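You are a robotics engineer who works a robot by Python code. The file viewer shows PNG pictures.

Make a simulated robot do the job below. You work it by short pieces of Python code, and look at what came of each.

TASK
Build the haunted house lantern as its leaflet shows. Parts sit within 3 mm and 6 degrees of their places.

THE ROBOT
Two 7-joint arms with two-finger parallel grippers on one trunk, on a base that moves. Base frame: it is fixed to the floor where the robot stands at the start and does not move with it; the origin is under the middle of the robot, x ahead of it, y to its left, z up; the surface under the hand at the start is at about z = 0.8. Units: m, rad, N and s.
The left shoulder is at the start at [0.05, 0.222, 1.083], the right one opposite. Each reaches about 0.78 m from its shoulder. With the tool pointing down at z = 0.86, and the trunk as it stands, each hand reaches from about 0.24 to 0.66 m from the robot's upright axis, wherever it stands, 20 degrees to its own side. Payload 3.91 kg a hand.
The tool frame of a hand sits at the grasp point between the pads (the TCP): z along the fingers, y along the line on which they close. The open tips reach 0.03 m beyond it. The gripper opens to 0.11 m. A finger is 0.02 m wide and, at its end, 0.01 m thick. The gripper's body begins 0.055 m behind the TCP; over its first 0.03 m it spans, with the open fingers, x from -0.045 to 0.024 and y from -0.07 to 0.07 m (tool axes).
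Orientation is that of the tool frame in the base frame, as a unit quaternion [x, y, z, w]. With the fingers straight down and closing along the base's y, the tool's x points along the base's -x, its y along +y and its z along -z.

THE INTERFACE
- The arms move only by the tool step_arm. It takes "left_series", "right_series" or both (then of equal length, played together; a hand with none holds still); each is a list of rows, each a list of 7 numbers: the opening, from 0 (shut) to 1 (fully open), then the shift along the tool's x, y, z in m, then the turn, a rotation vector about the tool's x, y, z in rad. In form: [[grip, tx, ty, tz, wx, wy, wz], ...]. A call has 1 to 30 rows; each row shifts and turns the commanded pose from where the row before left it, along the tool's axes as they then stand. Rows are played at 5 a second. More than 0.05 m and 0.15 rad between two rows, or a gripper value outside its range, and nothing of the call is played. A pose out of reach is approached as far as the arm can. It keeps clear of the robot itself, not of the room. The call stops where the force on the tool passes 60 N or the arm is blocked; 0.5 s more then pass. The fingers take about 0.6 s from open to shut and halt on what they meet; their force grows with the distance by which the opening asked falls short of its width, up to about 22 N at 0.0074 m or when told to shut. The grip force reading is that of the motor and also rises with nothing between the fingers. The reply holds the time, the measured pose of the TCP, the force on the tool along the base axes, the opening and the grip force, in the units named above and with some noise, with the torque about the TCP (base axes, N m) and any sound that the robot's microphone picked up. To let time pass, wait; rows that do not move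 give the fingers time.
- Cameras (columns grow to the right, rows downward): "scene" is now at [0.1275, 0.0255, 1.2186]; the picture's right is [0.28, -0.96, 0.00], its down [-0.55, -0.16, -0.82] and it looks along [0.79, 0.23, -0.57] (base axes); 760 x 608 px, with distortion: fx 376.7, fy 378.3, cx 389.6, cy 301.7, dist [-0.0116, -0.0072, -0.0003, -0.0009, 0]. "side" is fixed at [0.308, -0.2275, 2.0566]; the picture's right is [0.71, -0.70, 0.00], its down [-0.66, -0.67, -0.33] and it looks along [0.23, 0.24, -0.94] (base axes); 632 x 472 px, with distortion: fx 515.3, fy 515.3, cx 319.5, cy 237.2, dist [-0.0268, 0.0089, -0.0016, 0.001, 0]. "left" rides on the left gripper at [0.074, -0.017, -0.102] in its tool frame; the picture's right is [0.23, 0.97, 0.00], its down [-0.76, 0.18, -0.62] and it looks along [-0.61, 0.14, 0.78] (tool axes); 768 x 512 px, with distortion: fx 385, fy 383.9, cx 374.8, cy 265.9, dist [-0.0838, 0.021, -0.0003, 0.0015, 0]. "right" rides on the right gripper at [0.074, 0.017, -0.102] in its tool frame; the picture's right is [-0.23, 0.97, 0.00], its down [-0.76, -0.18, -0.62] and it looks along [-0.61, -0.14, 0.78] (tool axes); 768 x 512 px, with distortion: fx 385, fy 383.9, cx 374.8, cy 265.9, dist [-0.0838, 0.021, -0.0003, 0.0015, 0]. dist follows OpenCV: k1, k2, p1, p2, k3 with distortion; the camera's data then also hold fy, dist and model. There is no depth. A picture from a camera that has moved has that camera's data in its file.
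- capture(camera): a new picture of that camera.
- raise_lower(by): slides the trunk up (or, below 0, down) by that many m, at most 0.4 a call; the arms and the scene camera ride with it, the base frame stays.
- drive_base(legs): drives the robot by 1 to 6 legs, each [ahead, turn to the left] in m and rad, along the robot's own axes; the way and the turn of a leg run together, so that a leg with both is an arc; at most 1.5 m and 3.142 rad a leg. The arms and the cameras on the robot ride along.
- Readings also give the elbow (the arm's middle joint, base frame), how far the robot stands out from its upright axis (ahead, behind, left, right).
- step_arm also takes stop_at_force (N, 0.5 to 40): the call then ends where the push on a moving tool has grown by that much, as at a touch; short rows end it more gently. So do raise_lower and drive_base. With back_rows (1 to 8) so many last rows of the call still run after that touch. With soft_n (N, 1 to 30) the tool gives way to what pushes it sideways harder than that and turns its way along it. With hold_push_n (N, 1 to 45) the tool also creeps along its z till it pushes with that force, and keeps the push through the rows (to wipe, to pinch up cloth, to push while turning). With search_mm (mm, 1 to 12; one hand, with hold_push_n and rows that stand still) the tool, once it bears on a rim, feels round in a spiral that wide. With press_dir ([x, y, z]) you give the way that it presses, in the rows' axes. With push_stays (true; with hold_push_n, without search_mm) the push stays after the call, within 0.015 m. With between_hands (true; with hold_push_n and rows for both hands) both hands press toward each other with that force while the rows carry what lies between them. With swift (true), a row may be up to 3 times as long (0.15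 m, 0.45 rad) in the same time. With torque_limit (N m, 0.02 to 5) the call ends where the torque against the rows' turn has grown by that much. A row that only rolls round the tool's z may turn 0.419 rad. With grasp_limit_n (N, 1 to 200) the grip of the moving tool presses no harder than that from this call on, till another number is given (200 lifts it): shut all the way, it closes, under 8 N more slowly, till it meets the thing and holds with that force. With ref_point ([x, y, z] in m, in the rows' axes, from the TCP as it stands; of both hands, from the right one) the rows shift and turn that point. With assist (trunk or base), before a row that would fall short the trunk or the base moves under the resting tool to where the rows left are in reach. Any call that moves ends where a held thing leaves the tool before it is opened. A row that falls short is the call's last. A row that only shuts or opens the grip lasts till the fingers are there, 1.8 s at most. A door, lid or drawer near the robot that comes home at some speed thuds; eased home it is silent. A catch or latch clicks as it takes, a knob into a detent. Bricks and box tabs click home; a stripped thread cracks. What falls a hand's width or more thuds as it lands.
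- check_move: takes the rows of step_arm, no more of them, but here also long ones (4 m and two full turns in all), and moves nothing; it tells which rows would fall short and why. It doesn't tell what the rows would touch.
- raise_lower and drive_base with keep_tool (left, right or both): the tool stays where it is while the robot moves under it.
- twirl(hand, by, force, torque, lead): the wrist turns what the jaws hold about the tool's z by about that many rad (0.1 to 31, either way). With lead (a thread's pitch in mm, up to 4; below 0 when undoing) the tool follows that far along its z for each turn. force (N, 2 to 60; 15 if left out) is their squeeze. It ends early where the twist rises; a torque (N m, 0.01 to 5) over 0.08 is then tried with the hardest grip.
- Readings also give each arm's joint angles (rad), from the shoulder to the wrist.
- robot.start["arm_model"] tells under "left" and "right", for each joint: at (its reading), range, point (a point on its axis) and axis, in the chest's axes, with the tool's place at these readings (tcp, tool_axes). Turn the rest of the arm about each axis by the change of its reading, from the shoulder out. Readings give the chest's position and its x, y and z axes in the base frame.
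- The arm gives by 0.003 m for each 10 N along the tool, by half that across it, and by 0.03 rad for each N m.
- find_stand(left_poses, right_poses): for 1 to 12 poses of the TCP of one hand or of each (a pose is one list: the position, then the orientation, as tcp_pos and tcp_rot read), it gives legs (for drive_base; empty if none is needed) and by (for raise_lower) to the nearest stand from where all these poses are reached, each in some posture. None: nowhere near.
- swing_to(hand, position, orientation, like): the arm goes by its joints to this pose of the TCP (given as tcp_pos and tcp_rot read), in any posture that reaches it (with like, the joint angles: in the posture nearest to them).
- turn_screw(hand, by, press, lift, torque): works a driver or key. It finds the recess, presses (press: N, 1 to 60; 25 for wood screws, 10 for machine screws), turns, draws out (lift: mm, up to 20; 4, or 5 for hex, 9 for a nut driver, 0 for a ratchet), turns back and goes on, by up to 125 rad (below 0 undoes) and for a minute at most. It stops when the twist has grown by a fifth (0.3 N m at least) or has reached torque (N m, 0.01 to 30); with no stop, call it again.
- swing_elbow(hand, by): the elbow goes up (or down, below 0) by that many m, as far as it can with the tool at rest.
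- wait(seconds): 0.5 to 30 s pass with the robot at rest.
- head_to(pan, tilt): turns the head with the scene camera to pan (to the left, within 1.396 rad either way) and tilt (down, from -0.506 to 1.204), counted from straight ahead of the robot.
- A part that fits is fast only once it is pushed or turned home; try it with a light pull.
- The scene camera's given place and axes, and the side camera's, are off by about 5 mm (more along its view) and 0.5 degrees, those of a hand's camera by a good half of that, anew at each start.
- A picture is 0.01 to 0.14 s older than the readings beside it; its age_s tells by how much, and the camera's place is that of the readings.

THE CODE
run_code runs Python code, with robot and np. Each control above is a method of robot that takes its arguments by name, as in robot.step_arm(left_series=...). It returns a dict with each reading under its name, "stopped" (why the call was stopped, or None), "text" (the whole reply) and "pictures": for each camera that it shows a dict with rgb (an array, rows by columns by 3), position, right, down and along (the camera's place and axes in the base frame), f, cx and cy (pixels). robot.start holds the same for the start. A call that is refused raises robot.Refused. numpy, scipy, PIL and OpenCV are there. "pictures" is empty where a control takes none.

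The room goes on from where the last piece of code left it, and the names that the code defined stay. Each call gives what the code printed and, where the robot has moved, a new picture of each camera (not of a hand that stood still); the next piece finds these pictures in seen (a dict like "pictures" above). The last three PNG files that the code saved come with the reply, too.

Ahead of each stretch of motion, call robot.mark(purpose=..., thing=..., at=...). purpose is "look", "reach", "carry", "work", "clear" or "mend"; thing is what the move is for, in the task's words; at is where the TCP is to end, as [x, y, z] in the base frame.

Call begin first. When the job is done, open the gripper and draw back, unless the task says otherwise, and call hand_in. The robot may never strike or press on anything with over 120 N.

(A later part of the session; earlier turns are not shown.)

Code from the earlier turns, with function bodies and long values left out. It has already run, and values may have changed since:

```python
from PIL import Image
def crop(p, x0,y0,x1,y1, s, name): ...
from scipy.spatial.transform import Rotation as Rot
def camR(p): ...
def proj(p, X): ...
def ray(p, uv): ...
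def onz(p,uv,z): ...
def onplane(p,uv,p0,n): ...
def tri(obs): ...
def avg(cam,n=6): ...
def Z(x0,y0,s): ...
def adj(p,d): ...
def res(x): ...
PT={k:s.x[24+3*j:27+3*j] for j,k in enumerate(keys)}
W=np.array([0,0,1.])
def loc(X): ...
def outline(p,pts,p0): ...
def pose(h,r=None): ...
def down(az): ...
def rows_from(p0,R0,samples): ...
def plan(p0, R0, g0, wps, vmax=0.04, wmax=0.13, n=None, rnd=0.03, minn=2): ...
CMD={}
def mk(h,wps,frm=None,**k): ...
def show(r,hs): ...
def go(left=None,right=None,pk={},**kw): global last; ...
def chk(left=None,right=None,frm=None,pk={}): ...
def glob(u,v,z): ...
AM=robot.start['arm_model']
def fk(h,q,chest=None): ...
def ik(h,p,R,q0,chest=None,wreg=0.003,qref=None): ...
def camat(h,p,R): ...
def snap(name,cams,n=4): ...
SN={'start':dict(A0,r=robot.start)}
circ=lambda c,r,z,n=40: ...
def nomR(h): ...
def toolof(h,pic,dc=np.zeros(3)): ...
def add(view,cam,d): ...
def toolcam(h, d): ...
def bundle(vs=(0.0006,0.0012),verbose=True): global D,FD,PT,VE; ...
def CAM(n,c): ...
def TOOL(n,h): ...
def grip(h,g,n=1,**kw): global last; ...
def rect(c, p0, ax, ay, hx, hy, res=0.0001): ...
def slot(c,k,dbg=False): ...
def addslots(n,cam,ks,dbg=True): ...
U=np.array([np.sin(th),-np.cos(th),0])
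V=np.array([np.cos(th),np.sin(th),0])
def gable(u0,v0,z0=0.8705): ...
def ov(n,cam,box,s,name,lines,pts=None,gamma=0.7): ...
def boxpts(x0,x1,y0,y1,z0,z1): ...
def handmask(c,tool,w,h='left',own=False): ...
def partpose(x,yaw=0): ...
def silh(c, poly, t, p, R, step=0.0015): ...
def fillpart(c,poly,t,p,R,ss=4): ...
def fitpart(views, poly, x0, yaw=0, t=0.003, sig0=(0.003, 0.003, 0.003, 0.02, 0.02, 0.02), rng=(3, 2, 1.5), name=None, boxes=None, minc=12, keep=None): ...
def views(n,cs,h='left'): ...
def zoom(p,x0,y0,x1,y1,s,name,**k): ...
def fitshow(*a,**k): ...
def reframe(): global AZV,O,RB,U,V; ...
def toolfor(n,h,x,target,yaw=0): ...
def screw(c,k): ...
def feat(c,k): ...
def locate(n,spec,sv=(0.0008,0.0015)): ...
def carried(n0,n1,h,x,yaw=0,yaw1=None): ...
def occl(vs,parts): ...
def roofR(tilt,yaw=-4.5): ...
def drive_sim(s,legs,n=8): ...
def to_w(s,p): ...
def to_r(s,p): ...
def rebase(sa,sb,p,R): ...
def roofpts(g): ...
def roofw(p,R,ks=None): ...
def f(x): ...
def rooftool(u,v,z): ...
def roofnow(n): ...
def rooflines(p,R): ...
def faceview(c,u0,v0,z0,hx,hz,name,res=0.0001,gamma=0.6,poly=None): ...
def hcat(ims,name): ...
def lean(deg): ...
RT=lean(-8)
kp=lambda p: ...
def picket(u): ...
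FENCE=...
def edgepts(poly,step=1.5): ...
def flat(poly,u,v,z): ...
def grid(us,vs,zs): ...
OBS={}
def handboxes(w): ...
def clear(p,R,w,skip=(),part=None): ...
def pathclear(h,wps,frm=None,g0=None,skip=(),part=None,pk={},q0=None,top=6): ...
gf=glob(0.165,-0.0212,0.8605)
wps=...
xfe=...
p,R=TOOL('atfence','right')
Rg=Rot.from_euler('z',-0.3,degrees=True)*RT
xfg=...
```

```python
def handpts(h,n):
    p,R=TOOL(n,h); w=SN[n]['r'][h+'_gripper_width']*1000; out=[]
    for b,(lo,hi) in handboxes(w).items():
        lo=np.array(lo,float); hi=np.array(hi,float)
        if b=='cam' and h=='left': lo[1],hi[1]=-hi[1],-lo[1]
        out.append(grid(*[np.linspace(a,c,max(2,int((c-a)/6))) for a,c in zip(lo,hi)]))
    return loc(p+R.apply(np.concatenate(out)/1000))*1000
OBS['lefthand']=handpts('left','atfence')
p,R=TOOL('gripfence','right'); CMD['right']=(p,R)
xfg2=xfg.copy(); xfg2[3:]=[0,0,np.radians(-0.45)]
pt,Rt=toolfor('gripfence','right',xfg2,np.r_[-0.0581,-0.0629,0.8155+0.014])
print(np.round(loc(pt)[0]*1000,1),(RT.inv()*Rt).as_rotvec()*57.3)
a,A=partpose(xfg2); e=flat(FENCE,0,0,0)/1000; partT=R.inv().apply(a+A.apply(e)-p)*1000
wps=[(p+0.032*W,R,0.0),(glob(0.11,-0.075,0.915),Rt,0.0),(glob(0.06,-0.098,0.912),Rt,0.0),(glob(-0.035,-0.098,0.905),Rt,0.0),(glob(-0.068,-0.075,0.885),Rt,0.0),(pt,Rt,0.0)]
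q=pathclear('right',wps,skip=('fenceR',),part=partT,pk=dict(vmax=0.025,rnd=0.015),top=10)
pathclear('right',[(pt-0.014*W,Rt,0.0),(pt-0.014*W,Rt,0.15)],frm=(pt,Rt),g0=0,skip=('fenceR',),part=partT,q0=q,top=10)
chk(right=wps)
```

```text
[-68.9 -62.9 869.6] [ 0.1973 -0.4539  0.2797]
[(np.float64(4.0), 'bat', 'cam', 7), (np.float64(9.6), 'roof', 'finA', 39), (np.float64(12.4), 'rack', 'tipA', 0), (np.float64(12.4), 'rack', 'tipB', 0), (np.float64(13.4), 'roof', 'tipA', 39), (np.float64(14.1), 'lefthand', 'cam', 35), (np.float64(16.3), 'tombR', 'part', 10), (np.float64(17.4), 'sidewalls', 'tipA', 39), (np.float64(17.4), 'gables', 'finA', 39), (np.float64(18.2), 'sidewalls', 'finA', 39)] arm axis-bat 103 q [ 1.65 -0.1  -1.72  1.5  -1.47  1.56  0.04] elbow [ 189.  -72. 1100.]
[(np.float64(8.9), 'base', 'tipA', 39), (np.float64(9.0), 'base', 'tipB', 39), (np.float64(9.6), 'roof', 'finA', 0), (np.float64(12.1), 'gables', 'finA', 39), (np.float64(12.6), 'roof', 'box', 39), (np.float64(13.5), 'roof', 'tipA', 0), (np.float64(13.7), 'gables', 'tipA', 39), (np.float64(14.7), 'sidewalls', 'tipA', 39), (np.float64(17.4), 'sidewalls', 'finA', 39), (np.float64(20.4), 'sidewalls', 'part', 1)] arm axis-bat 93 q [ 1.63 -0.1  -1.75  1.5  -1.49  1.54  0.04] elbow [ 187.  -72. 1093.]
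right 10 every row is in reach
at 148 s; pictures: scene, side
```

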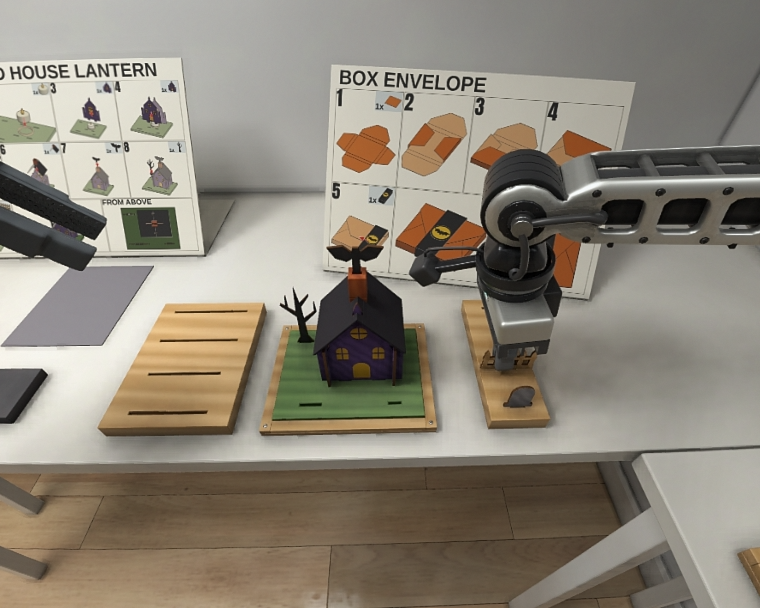

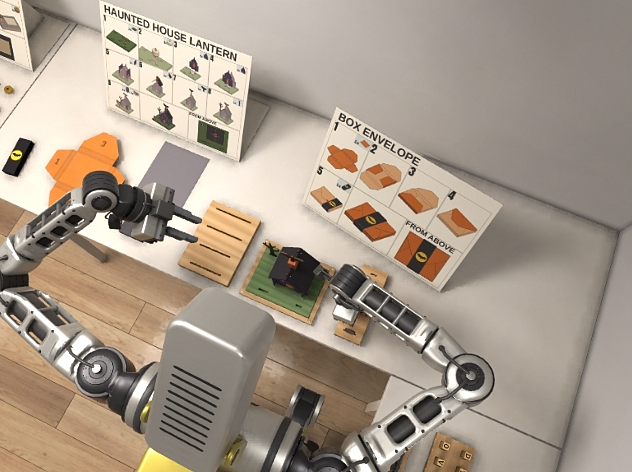

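```python
wps=[(p+0.052*W+0.002*U,R,0.0),(glob(0.145,-0.085,0.918),Rt,0.0),(glob(0.06,-0.103,0.912),Rt,0.0),(glob(-0.035,-0.103,0.902),Rt,0.0),(glob(-0.067,-0.078,0.880),Rt,0.0),(pt,Rt,0.0)]
q=pathclear('right',wps,skip=('fenceR',),part=partT,pk=dict(vmax=0.025,rnd=0.015),top=12)
```

```text
[(np.float64(9.6), 'roof', 'finA', 39), (np.float64(12.1), 'tombR', 'part', 10), (np.float64(12.9), 'rack', 'tipA', 0), (np.float64(12.9), 'rack', 'tipB', 0), (np.float64(13.4), 'roof', 'tipA', 39), (np.float64(17.4), 'sidewalls', 'tipA', 39), (np.float64(17.4), 'lefthand', 'cam', 36), (np.float64(17.4), 'gables', 'finA', 39), (np.float64(18.2), 'spires', 'bar', 25), (np.float64(18.2), 'sidewalls', 'finA', 39), (np.float64(20.0), 'gables', 'tipA', 39), (np.float64(20.2), 'bat', 'cam', 0)] arm axis-bat 103 q [ 1.66 -0.1  -1.73  1.5  -1.46  1.56  0.04] elbow [ 188.  -72. 1101.]
at 148 s; pictures: none, as the robot has not moved
```

```python
robot.mark(purpose='carry',thing='fence',at=(pt-0.014*W).tolist())
wps[0]=(p+0.056*W+0.002*U,R,0.0); wps[1]=(glob(0.145,-0.085,0.922),Rt,0.0)
go(right=wps,pk=dict(vmax=0.022,rnd=0.015))
snap('fenceover',['left','right','scene'])
for c in ['left','right','scene']:
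    cc=CAM('fenceover',c)
    print(c,{k:np.round(proj(cc,PT[k][None])[0]).tolist() for k in ['tree','fence','tomb','sNL','sNR','sFL','sFR']})
Image.fromarray(np.clip(CAM('fenceover','left')['rgb'],0,255).astype(np.uint8)).save('/tmp/c.png')
cr=CAM('fenceover','right'); cs=CAM('fenceover','scene')
zoom(cr,320,100,440,250,6,'/tmp/b.png',gamma=0.7,step=20)
zoom(cs,260,345,360,430,9,'/tmp/a.png',gamma=0.6,step=10)
```

```text
right pos [0.4216 0.0853 0.872 ] loc [-69.6 -66.1 872. ] az 111.26 z [ 0.0515 -0.1367 -0.9893] w 0.0024 gf 22.1 F [-0.3, -0.6, -0.4]  T [0.01, 0.01, 0.0] q [1.676, -0.096, -1.724, 1.52, -1.45, 1.559, 0.049]
t 152.1 stopped None chest [0.1261, -0.1261, 1.0756] ["right joints allow a turn about the tool's z of: [2.967, -2.967]"]
left cam in tool [ 0.0737 -0.0163 -0.1018] [-0.6056  0.1414  0.7832] fk-reading [-0.0004  0.0004 -0.0005]
right cam in tool [ 0.0744  0.0174 -0.101 ] [-0.6071 -0.143   0.7816] fk-reading [0.0002 0.0011 0.0007]
left {'tree': [414.0, 44.0], 'fence': [309.0, 8.0], 'tomb': [282.0, 71.0], 'sNL': [299.0, -56.0], 'sNR': [254.0, 79.0], 'sFL': [460.0, 34.0], 'sFR': [367.0, 124.0]}
right {'tree': [605.0, 98.0], 'fence': [387.0, 178.0], 'tomb': [417.0, 302.0], 'sNL': [303.0, 86.0], 'sNR': [393.0, 336.0], 'sFL': [693.0, -4.0], 'sFR': [597.0, 303.0]}
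scene {'tree': [305.0, 339.0], 'fence': [310.0, 402.0], 'tomb': [394.0, 401.0], 'sNL': [264.0, 424.0], 'sNR': [430.0, 420.0], 'sFL': [286.0, 326.0], 'sFR': [420.0, 324.0]}
at 152 s; pictures: scene, right, side, c.png, b.png, a.png
```

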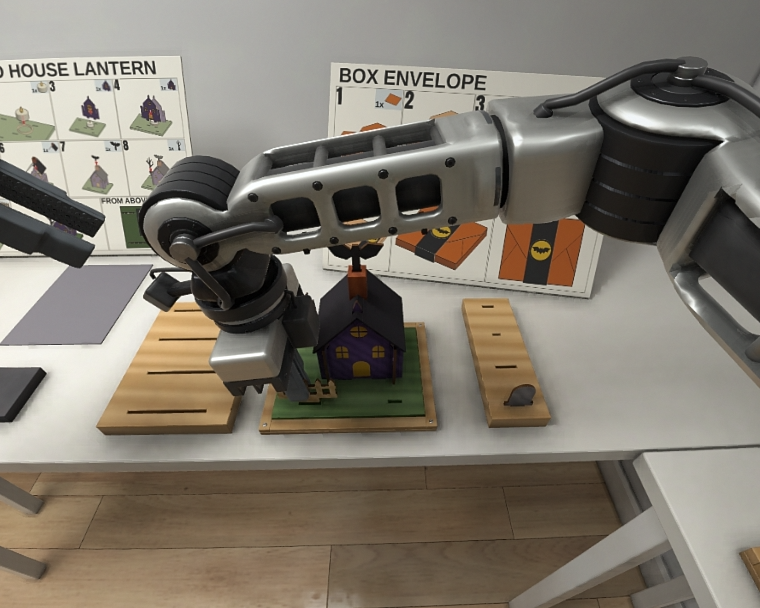

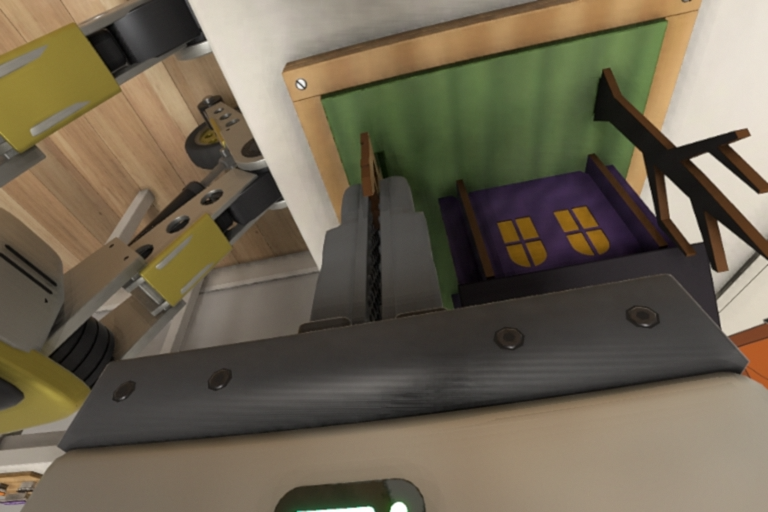

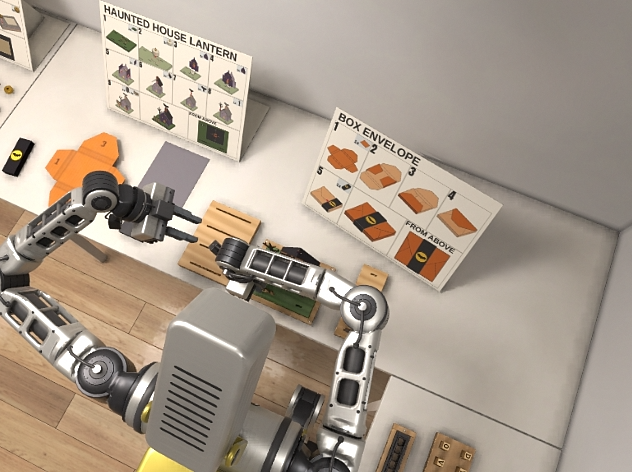

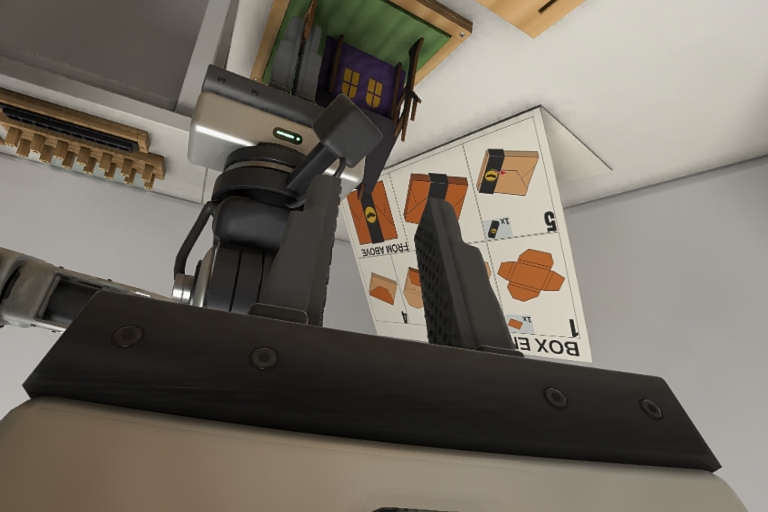

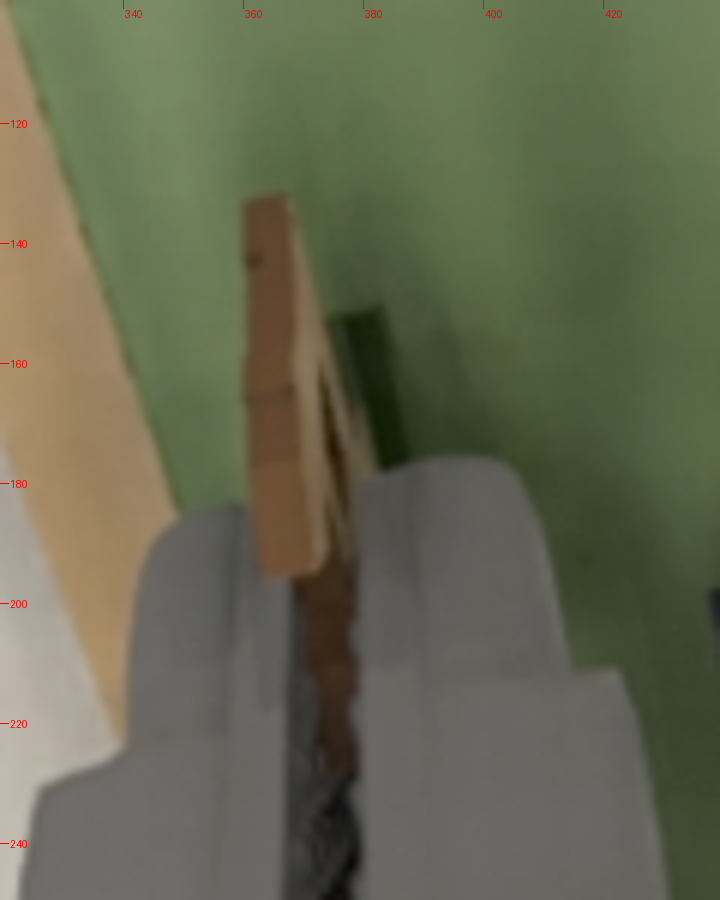

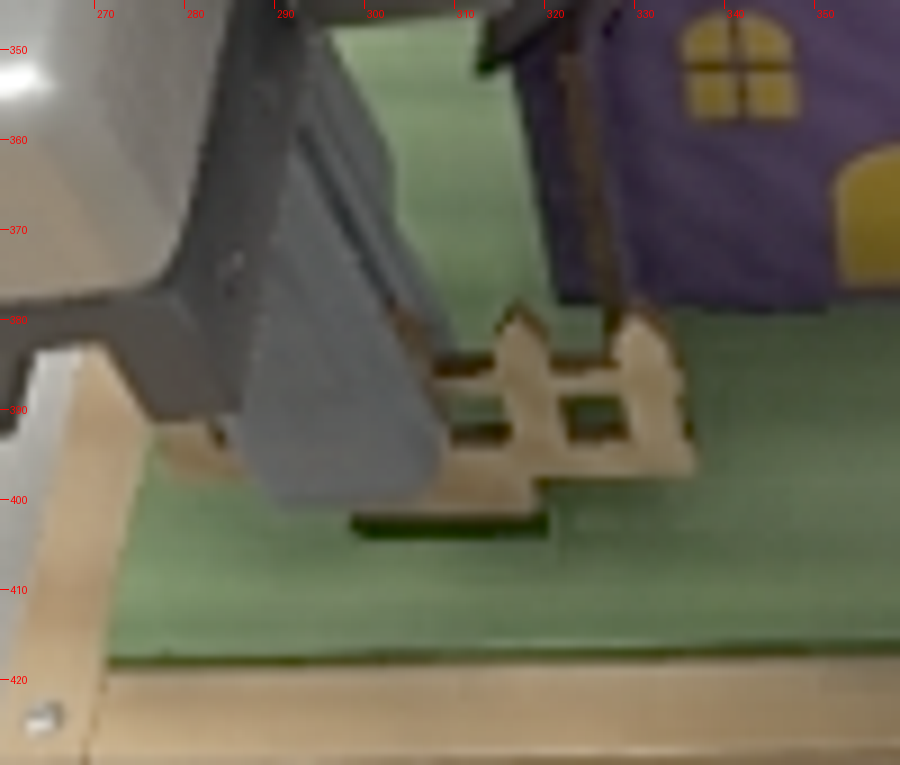

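```python
locate('fenceover',{'scene':['tomb','sNL','sNR'],'right':['sNL'],'left':['sFL']})
cs=CAM('fenceover','scene'); cr=CAM('fenceover','right'); cl=CAM('fenceover','left')
zs=Z(260,345,9); zr=Z(320,100,6)
print('slot scene',np.round(loc(onz(cs,np.array([zs(350,528),zs(549,526),zs(450,537)]),0.8155))*1000,2))
print('slot end right',np.round(loc(onz(cr,np.array([zr(326,317),zr(384,303),zr(412,460)]),0.8155))*1000,2))
xt=carried('gripfence','fenceover','right',xfg2); print(np.round(xt[:3]*1000,2),np.round(np.degrees(xt[3:]),2))
xf=fitshow(views('fenceover',['scene','right'],'right'),FENCE,xt,sig0=(0.002,0.002,0.002,0.005,0.005,0.01),rng=(2,1.5,1),name='/tmp/a.png')
print('fence scene',np.round(loc(onplane(cs,np.array([zs(698,477),zs(537,482),zs(537,512),zs(173,483)]),glob(0,xf[1]-0.0015,0.83),V))*1000,2))
zoom(cl,270,0,350,70,10,'/tmp/b.png',gamma=0.6,step=10)
```

```text
scene [-0.1 -0.3  0.3  0.6 -0.1  0. ] res {'tomb': 0.08, 'sNL': 0.06, 'sNR': 0.32}
right [ 0.7  0.6  0.4 -0.3  0.3  0.1] res {'sNL': 0.05}
left [-0.9 -0.1  0.1  0.  -0.8 -0.4] res {'sFL': 0.13}
slot scene [[-70.68 -63.49 815.5 ]
 [-45.79 -63.74 815.5 ]
 [-58.01 -65.03 815.5 ]]
slot end right [[-71.57 -65.2  815.5 ]
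 [-71.66 -60.95 815.5 ]
 [-58.19 -61.66 815.5 ]]
[-58.28 -65.25 831.07] [ 0.11 -0.01  0.06]
  n 34 median 0.06 mad 0.13
  n 23 median 0.02 mad 0.13
fit mm [-58.61 -65.38 831.94] deg [ 0.08  0.01 -0.38]
fence scene [[-25.56 -66.88 831.19]
 [-45.13 -66.88 830.76]
 [-45.95 -66.88 823.98]
 [-88.91 -66.88 832.04]]
at 152 s; pictures: a.png, b.png
```

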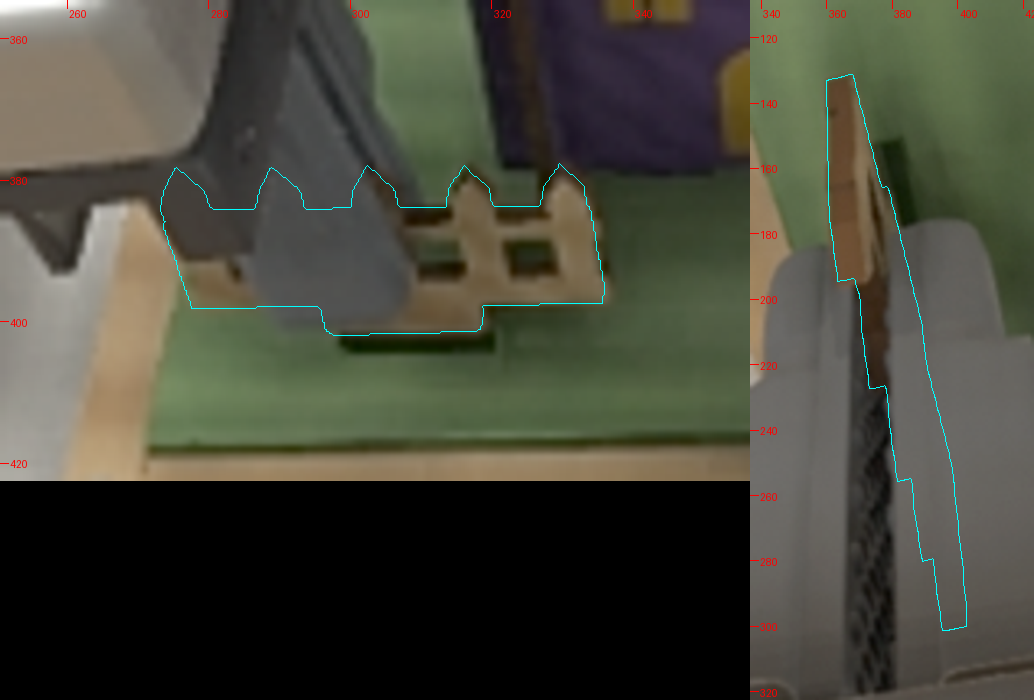

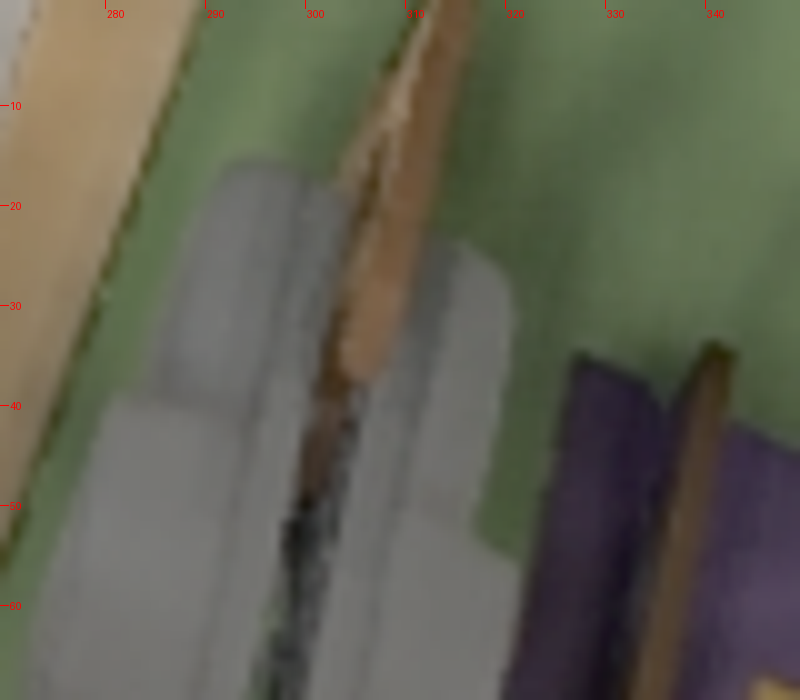

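```python
p,R=TOOL('fenceover','right'); CMD['right']=(p,R)
R2=Rot.from_euler('z',0.2,degrees=True)*R
tgt=p+0.0001*U+0.0023*V-0.0058*W
go(right=[(tgt,R2,0.0)],pk=dict(vmax=0.003,rnd=0))
snap('fencenear',['right','scene'])
locate('fencenear',{'scene':['tomb','sNL','sNR'],'right':['sNL']})
xt=carried('fenceover','fencenear','right',xf); print(np.round(xt[:3]*1000,2),np.round(np.degrees(xt[3:]),2))
xf2=fitshow(views('fencenear',['scene','right'],'right'),FENCE,xt,keep=lambda p:p[:,2]>-6,sig0=(0.001,0.001,0.001,0.003,0.003,0.005),rng=(1.5,1),name='/tmp/c.png')
cs=CAM('fencenear','scene'); cr=CAM('fencenear','right')
zoom(cr,345,120,405,200,11,'/tmp/b.png',gamma=0.6,step=20)
zoom(cs,270,370,350,420,12,'/tmp/a.png',gamma=0.6,step=10)
```

```text
right pos [0.4253 0.0866 0.8658] loc [-69.5 -62.2 865.8] az 111.67 z [ 0.0531 -0.1349 -0.9894] w 0.0024 gf 22.0 F [0.2, 0.4, 0.2]  T [-0.03, -0.02, 0.0] q [1.665, -0.094, -1.735, 1.51, -1.461, 1.55, 0.031]
t 153.1 stopped None chest [0.1261, -0.1261, 1.0756] ["right joints allow a turn about the tool's z of: [2.967, -2.967]"]
right cam in tool [ 0.0731  0.0167 -0.1014] [-0.6066 -0.1423  0.7822] fk-reading [0.0006 0.0001 0.0007]
scene [-0.1 -0.4  0.3  0.7 -0.2  0. ] res {'tomb': 0.09, 'sNL': 0.03, 'sNR': 0.34}
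right [ 0.6  0.1  0.1 -0.1  0.2  0.1] res {'sNL': 0.04}
[-58.01 -61.95 825.98] [0.13 0.13 0.11]
  n 34 median 0.07 mad 0.2
  n 23 median -0.02 mad 0.15
fit mm [-58.06 -61.96 826.07] deg [0.14 0.13 0.09]
at 153 s; pictures: scene, right, side, c.png, b.png, a.png
```

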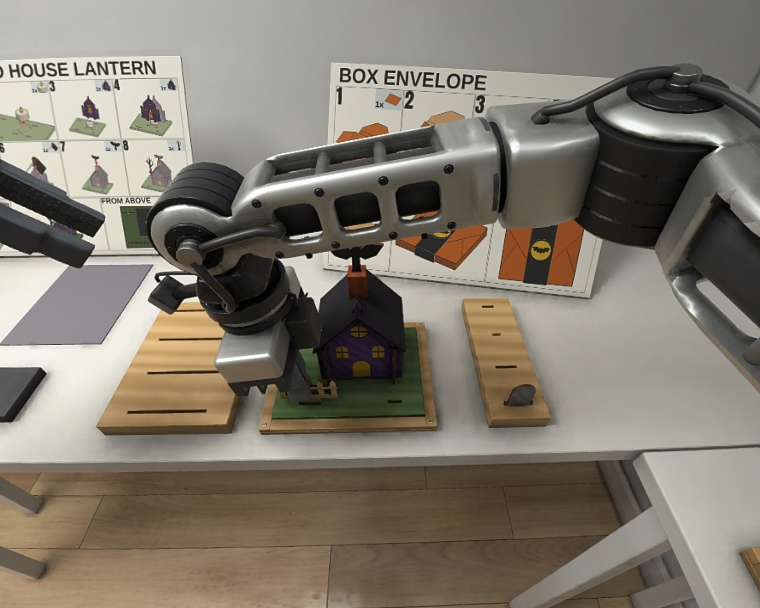

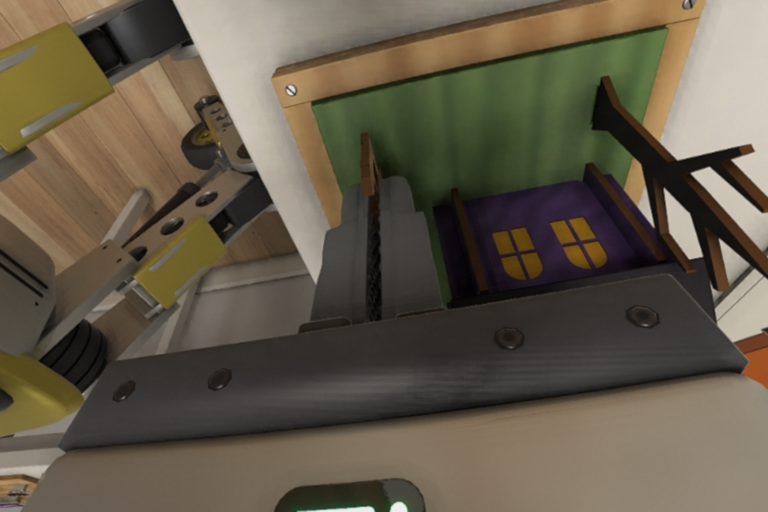

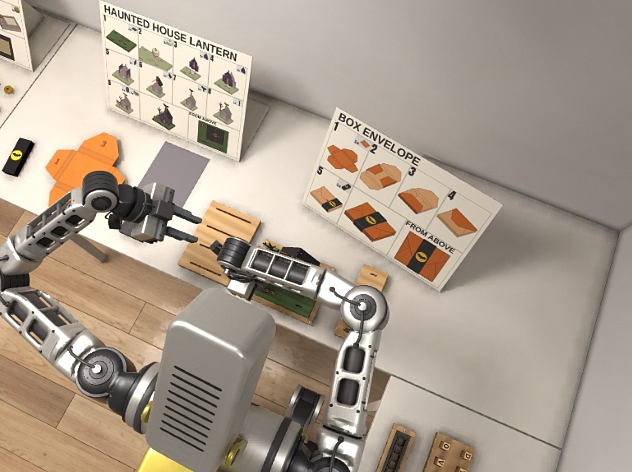

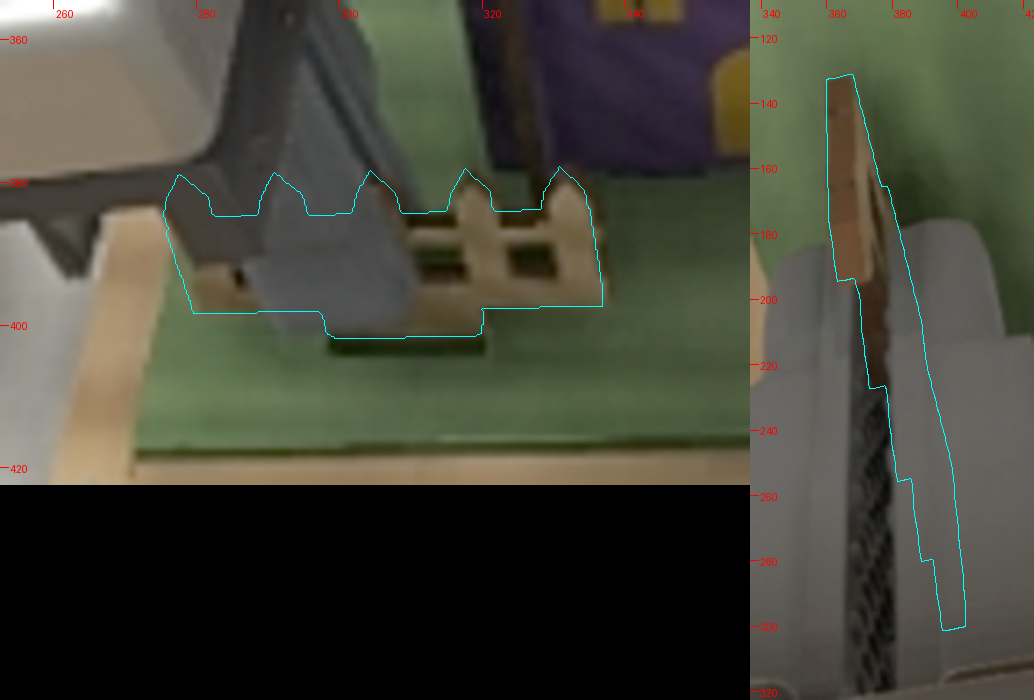

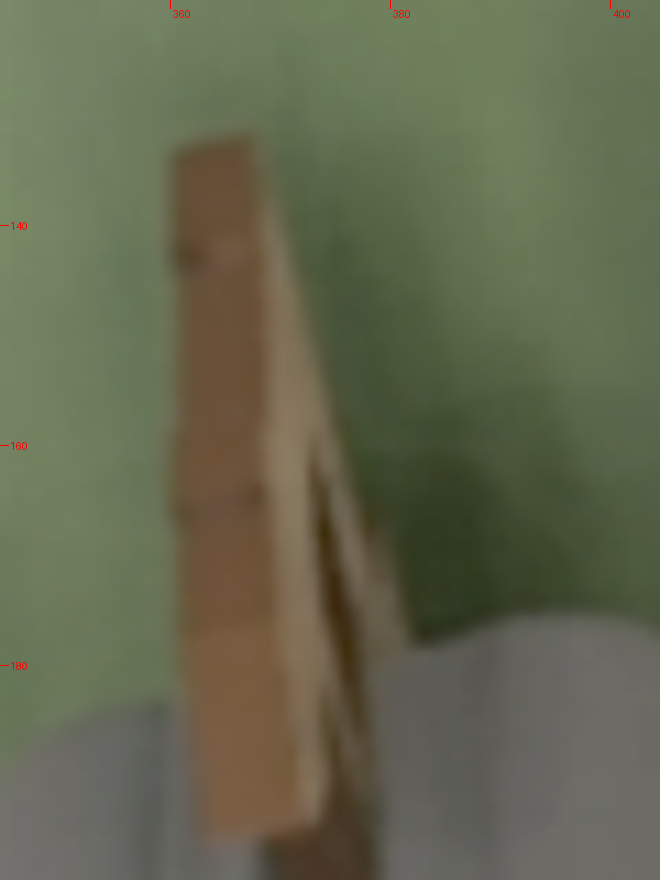

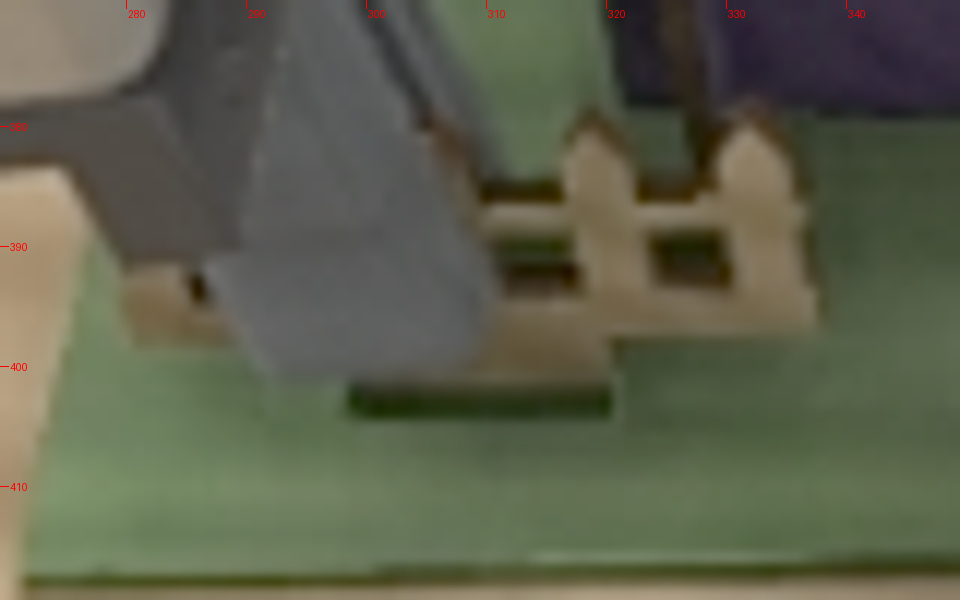

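```python
p,R=TOOL('fencenear','right'); CMD['right']=(p,R)
p1=p-0.0005*U-0.0009*V-0.0015*W
go(right=[(p1,R,0.0),(p1-0.013*W,R,0.0)],pk=dict(vmax=0.002,rnd=0),stop_at_force=6)
snap('fencein',['right','scene'])
locate('fencein',{'scene':['tomb','sNL','sNR'],'right':['sNL','sFL']})
xt=carried('fencenear','fencein','right',xf2); print(np.round(xt[:3]*1000,2),np.round(np.degrees(xt[3:]),2))
xf3=fitshow(views('fencein',['scene','right'],'right'),FENCE,xt,keep=lambda p:p[:,2]>0.5,sig0=(0.001,0.001,0.001,0.005,0.01,0.005),rng=(1.5,1),name='/tmp/c.png')
cs=CAM('fencein','scene'); cr=CAM('fencein','right')
zoom(cr,345,120,405,200,11,'/tmp/b.png',gamma=0.6,step=20)
zoom(cs,270,370,350,420,12,'/tmp/a.png',gamma=0.6,step=10)
```

```text
right pos [0.4238 0.086  0.8558] loc [-69.5 -63.8 855.8] az 111.67 z [ 0.0531 -0.1349 -0.9894] w 0.0024 gf 22.5 F [0.7, 0.4, 1.1]  T [0.02, -0.03, -0.02] q [1.648, -0.101, -1.751, 1.508, -1.477, 1.534, 0.037]
t 155.4 stopped stopped in row 9 (right hand): the force on the tool changed by as much as was asked; the commanded pose now lies on the row's line, as far along as the tool got chest [0.1261, -0.1261, 1.0755] ["right joints allow a turn about the tool's z of: [2.967, -2.967]", "stopped in row 9 (right hand): the force on the tool changed by as much as was asked; the commanded pose now lies on the row's line, as far along as the tool got"]
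right cam in tool [ 0.0746  0.017  -0.1003] [-0.6077 -0.1424  0.7813] fk-reading [0.0002 0.0014 0.0004]
scene [-0.2 -0.3  0.3  0.7 -0.3  0. ] res {'tomb': 0.04, 'sNL': 0.11, 'sNR': 0.2}
right [ 0.6  1.1 -1.3 -0.1  0.5  0.2] res {'sNL': 0.05, 'sFL': 0.08}
[-59.48 -63.19 816.63] [0.15 0.05 0.08]
  n 17 median 0.06 mad 0.18
  n 10 median 0.08 mad 0.17
fit mm [-59.47 -63.19 816.63] deg [0.13 0.15 0.08]
at 155 s; pictures: scene, right, side, c.png, b.png, a.png
```

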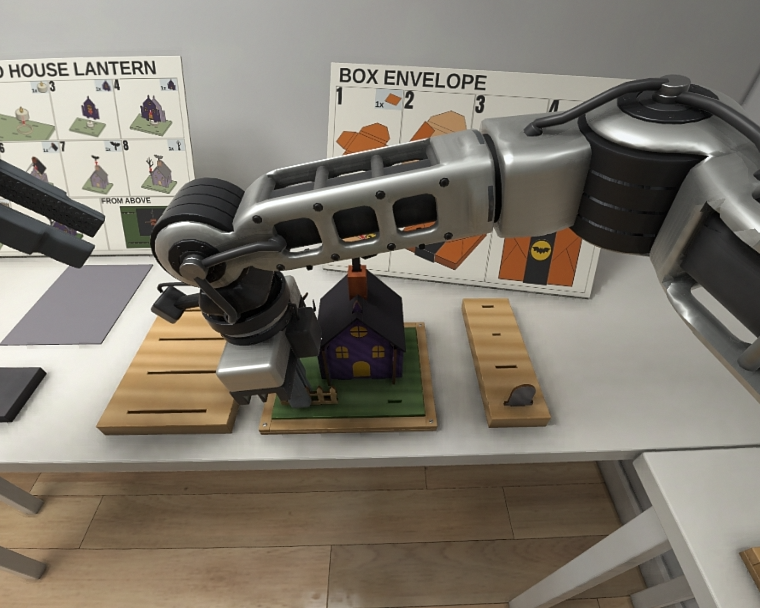

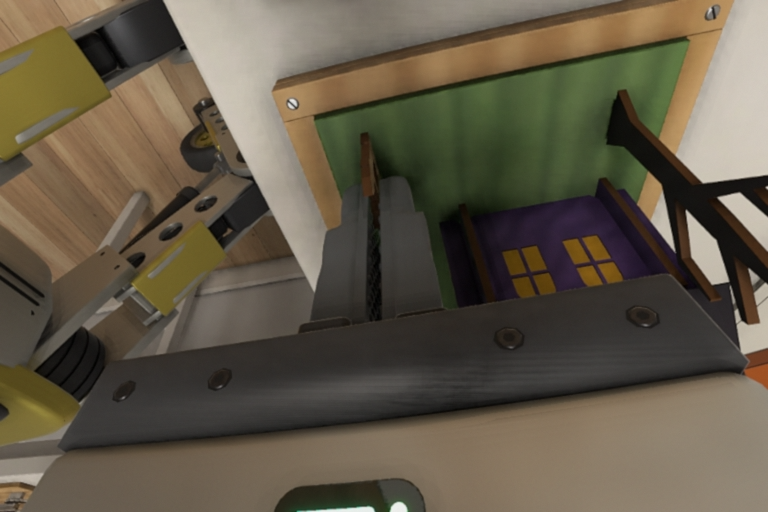

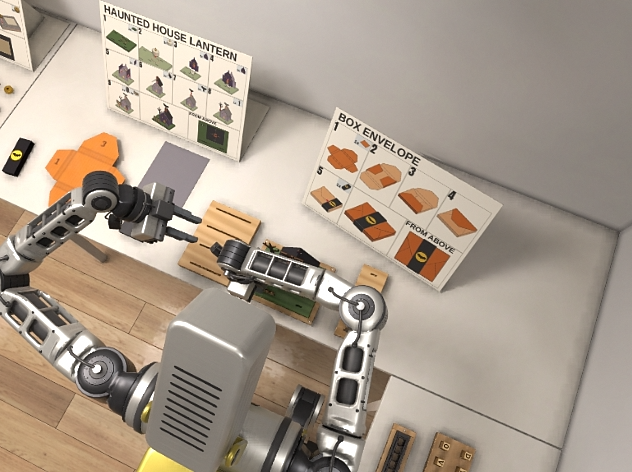

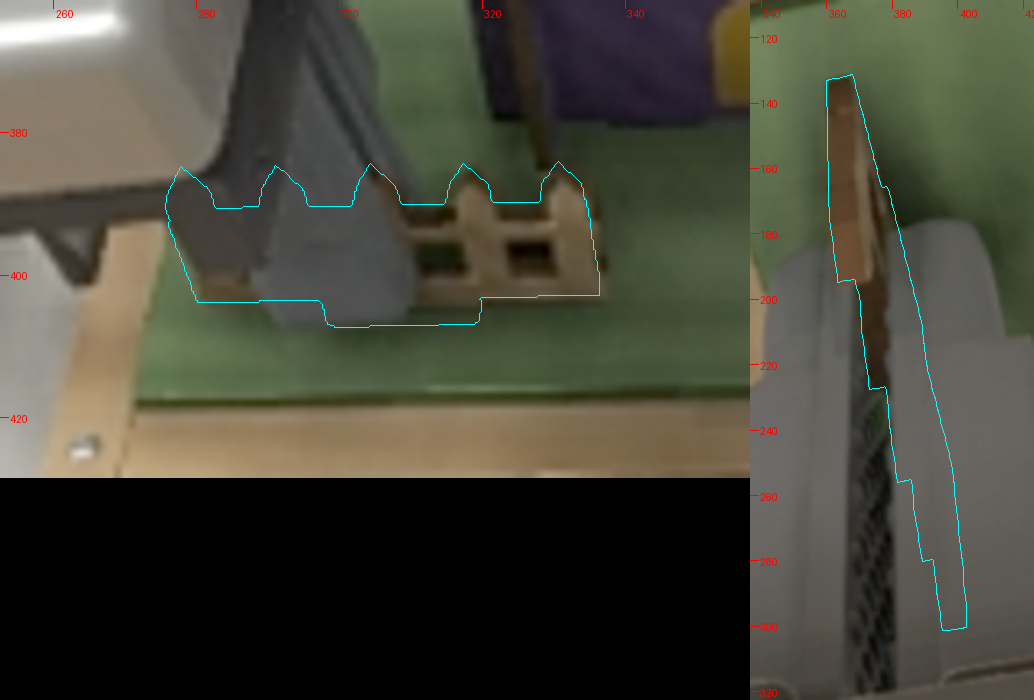

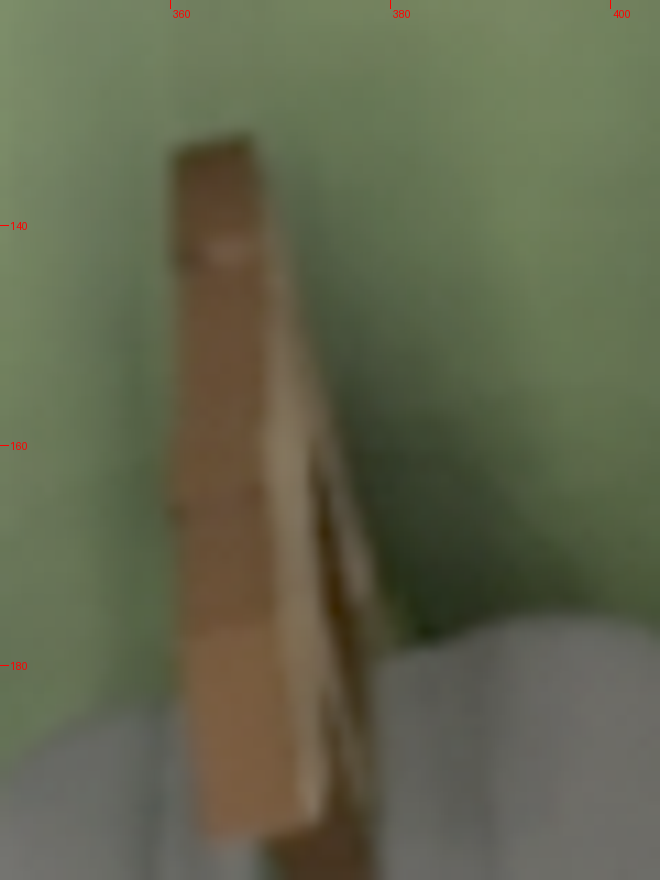

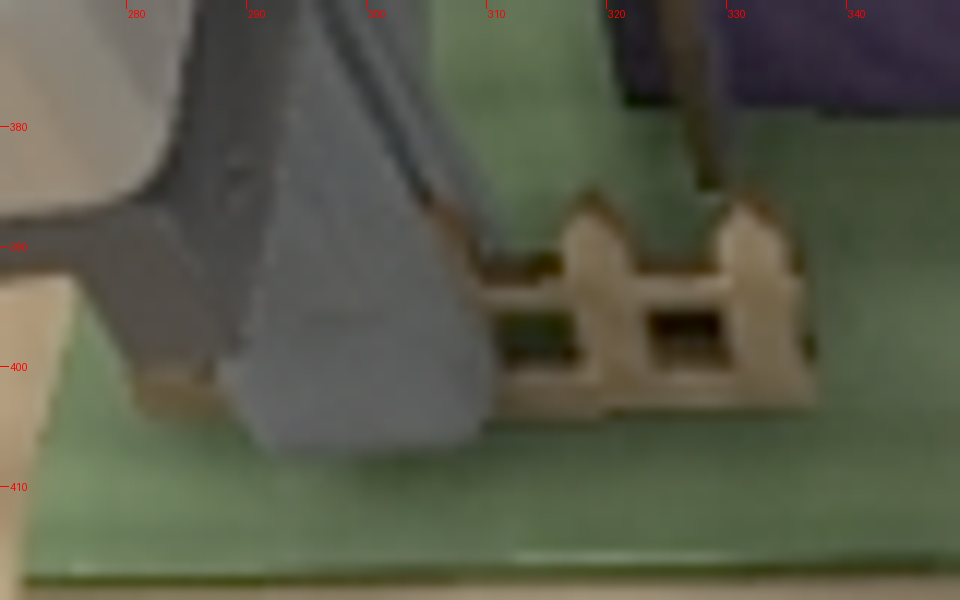

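```python
OBS['fence']=flat(FENCE,-58.3,-63,815.8); OBS.pop('fenceR',None)
def tombgrip(u0,v0,z0,ln,du,dz):
    R=lean(ln); tip=glob(u0+du,v0,z0+dz); return tip-R.apply([0,0,0.03]),R
for ln in (15,20,25,30):
  for du in (0,0.003):
    for w in (3,12):
        pp,RR=tombgrip(0.0374,-0.063,0.8155,ln,du,0.015)
        r=sorted(clear(pp,RR,w,skip=('tombR',)))[:4]
        pp,RR=tombgrip(0.0374,-0.063,0.8155+0.014,ln,du,0.015)
        r2=sorted(clear(pp,RR,w,skip=('tombR',)))[:2]
        print(ln,du,w,[(round(float(d),1),k,b) for d,k,b in r],'| hover',[(round(float(d),1),k,b) for d,k,b in r2])
for ln in (20,25,30):
    pp,RR=tombgrip(0.176,-0.073,0.8193,ln,0.002,0.015)
    q,e1,e2,pts=ik('right',pp,RR,np.array([1.66,0.675,-1.78,1.955,-1.602,1.534,-0.281])); print(ln,np.round(q,2),e1,np.round(loc(pts[3])[0]*1000))
print(np.round(AM['right']['range'],2).tolist())
```

```text
15 0 3 [(4.8, 'roof', 'finA'), (5.5, 'sidewalls', 'finA'), (9.5, 'sidewalls', 'tipA'), (12.3, 'base', 'tipA')] | hover [(4.8, 'roof', 'finA'), (5.5, 'sidewalls', 'finA')]
15 0 12 [(0.3, 'roof', 'finA'), (1.0, 'sidewalls', 'finA'), (5.0, 'sidewalls', 'tipA'), (10.5, 'gables', 'finA')] | hover [(0.3, 'roof', 'finA'), (1.0, 'sidewalls', 'finA')]
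15 0.003 3 [(4.8, 'roof', 'finA'), (5.5, 'sidewalls', 'finA'), (9.5, 'sidewalls', 'tipA'), (12.3, 'base', 'tipB')] | hover [(4.8, 'roof', 'finA'), (5.5, 'sidewalls', 'finA')]
15 0.003 12 [(0.3, 'roof', 'finA'), (1.0, 'sidewalls', 'finA'), (5.0, 'sidewalls', 'tipA'), (10.5, 'gables', 'finA')] | hover [(0.3, 'roof', 'finA'), (1.0, 'sidewalls', 'finA')]
20 0 3 [(4.8, 'roof', 'finA'), (5.5, 'sidewalls', 'finA'), (9.5, 'sidewalls', 'tipA'), (11.4, 'base', 'tipA')] | hover [(4.8, 'roof', 'finA'), (5.5, 'sidewalls', 'finA')]
20 0 12 [(0.3, 'roof', 'finA'), (1.0, 'sidewalls', 'finA'), (5.0, 'sidewalls', 'tipA'), (10.5, 'gables', 'finA')] | hover [(0.3, 'roof', 'finA'), (1.0, 'sidewalls', 'finA')]
20 0.003 3 [(4.8, 'roof', 'finA'), (5.5, 'sidewalls', 'finA'), (9.5, 'sidewalls', 'tipA'), (11.4, 'base', 'tipA')] | hover [(4.8, 'roof', 'finA'), (5.5, 'sidewalls', 'finA')]
20 0.003 12 [(0.3, 'roof', 'finA'), (1.0, 'sidewalls', 'finA'), (5.0, 'sidewalls', 'tipA'), (10.5, 'gables', 'finA')] | hover [(0.3, 'roof', 'finA'), (1.0, 'sidewalls', 'finA')]
25 0 3 [(4.8, 'roof', 'finA'), (5.5, 'sidewalls', 'finA'), (9.5, 'sidewalls', 'tipA'), (10.6, 'base', 'tipA')] | hover [(4.8, 'roof', 'finA'), (5.5, 'sidewalls', 'finA')]
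25 0 12 [(0.3, 'roof', 'finA'), (1.0, 'sidewalls', 'finA'), (5.0, 'sidewalls', 'tipA'), (10.5, 'gables', 'finA')] | hover [(0.3, 'roof', 'finA'), (1.0, 'sidewalls', 'finA')]
25 0.003 3 [(4.8, 'roof', 'finA'), (6.1, 'sidewalls', 'finA'), (9.5, 'sidewalls', 'tipA'), (10.6, 'base', 'tipA')] | hover [(4.8, 'roof', 'finA'), (6.1, 'sidewalls', 'finA')]
25 0.003 12 [(0.3, 'roof', 'finA'), (2.9, 'sidewalls', 'finA'), (5.0, 'sidewalls', 'tipA'), (10.5, 'gables', 'finA')] | hover [(0.3, 'roof', 'finA'), (2.9, 'sidewalls', 'finA')]
30 0 3 [(4.8, 'roof', 'finA'), (6.1, 'sidewalls', 'finA'), (9.5, 'sidewalls', 'tipA'), (9.8, 'base', 'tipB')] | hover [(4.8, 'roof', 'finA'), (6.1, 'sidewalls', 'finA')]
30 0 12 [(0.4, 'roof', 'finA'), (2.7, 'sidewalls', 'finA'), (5.0, 'sidewalls', 'tipA'), (9.8, 'base', 'tipB')] | hover [(0.3, 'roof', 'finA'), (2.7, 'sidewalls', 'finA')]
30 0.003 3 [(5.6, 'roof', 'finA'), (7.8, 'sidewalls', 'finA'), (9.5, 'sidewalls', 'tipA'), (9.8, 'base', 'tipB')] | hover [(4.8, 'roof', 'finA'), (7.8, 'sidewalls', 'finA')]
30 0.003 12 [(2.8, 'roof', 'finA'), (5.0, 'sidewalls', 'tipA'), (5.6, 'sidewalls', 'finA'), (9.8, 'base', 'tipB')] | hover [(0.3, 'roof', 'finA'), (4.4, 'roof', 'tipA')]
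20 [ 1.57  1.14 -1.71  2.23 -1.49  1.15 -0.5 ] 2.454444700147446e-05 [ 501. -218. 1073.]
25 [ 1.55  1.2  -1.71  2.22 -1.43  1.08 -0.59] 2.8328153755702337e-05 [ 509. -232. 1070.]
30 [ 1.52  1.25 -1.71  2.21 -1.36  1.01 -0.7 ] 3.2664221846138476e-05 [ 515. -246. 1067.]
[[-1.15, 2.97], [-0.4, 2.57], [-2.57, 2.57], [0.03, 2.51], [-2.86, 2.86], [-2.01, 2.01], [-3.0, 3.0]]
at 155 s; pictures: none, as the robot has not moved
```

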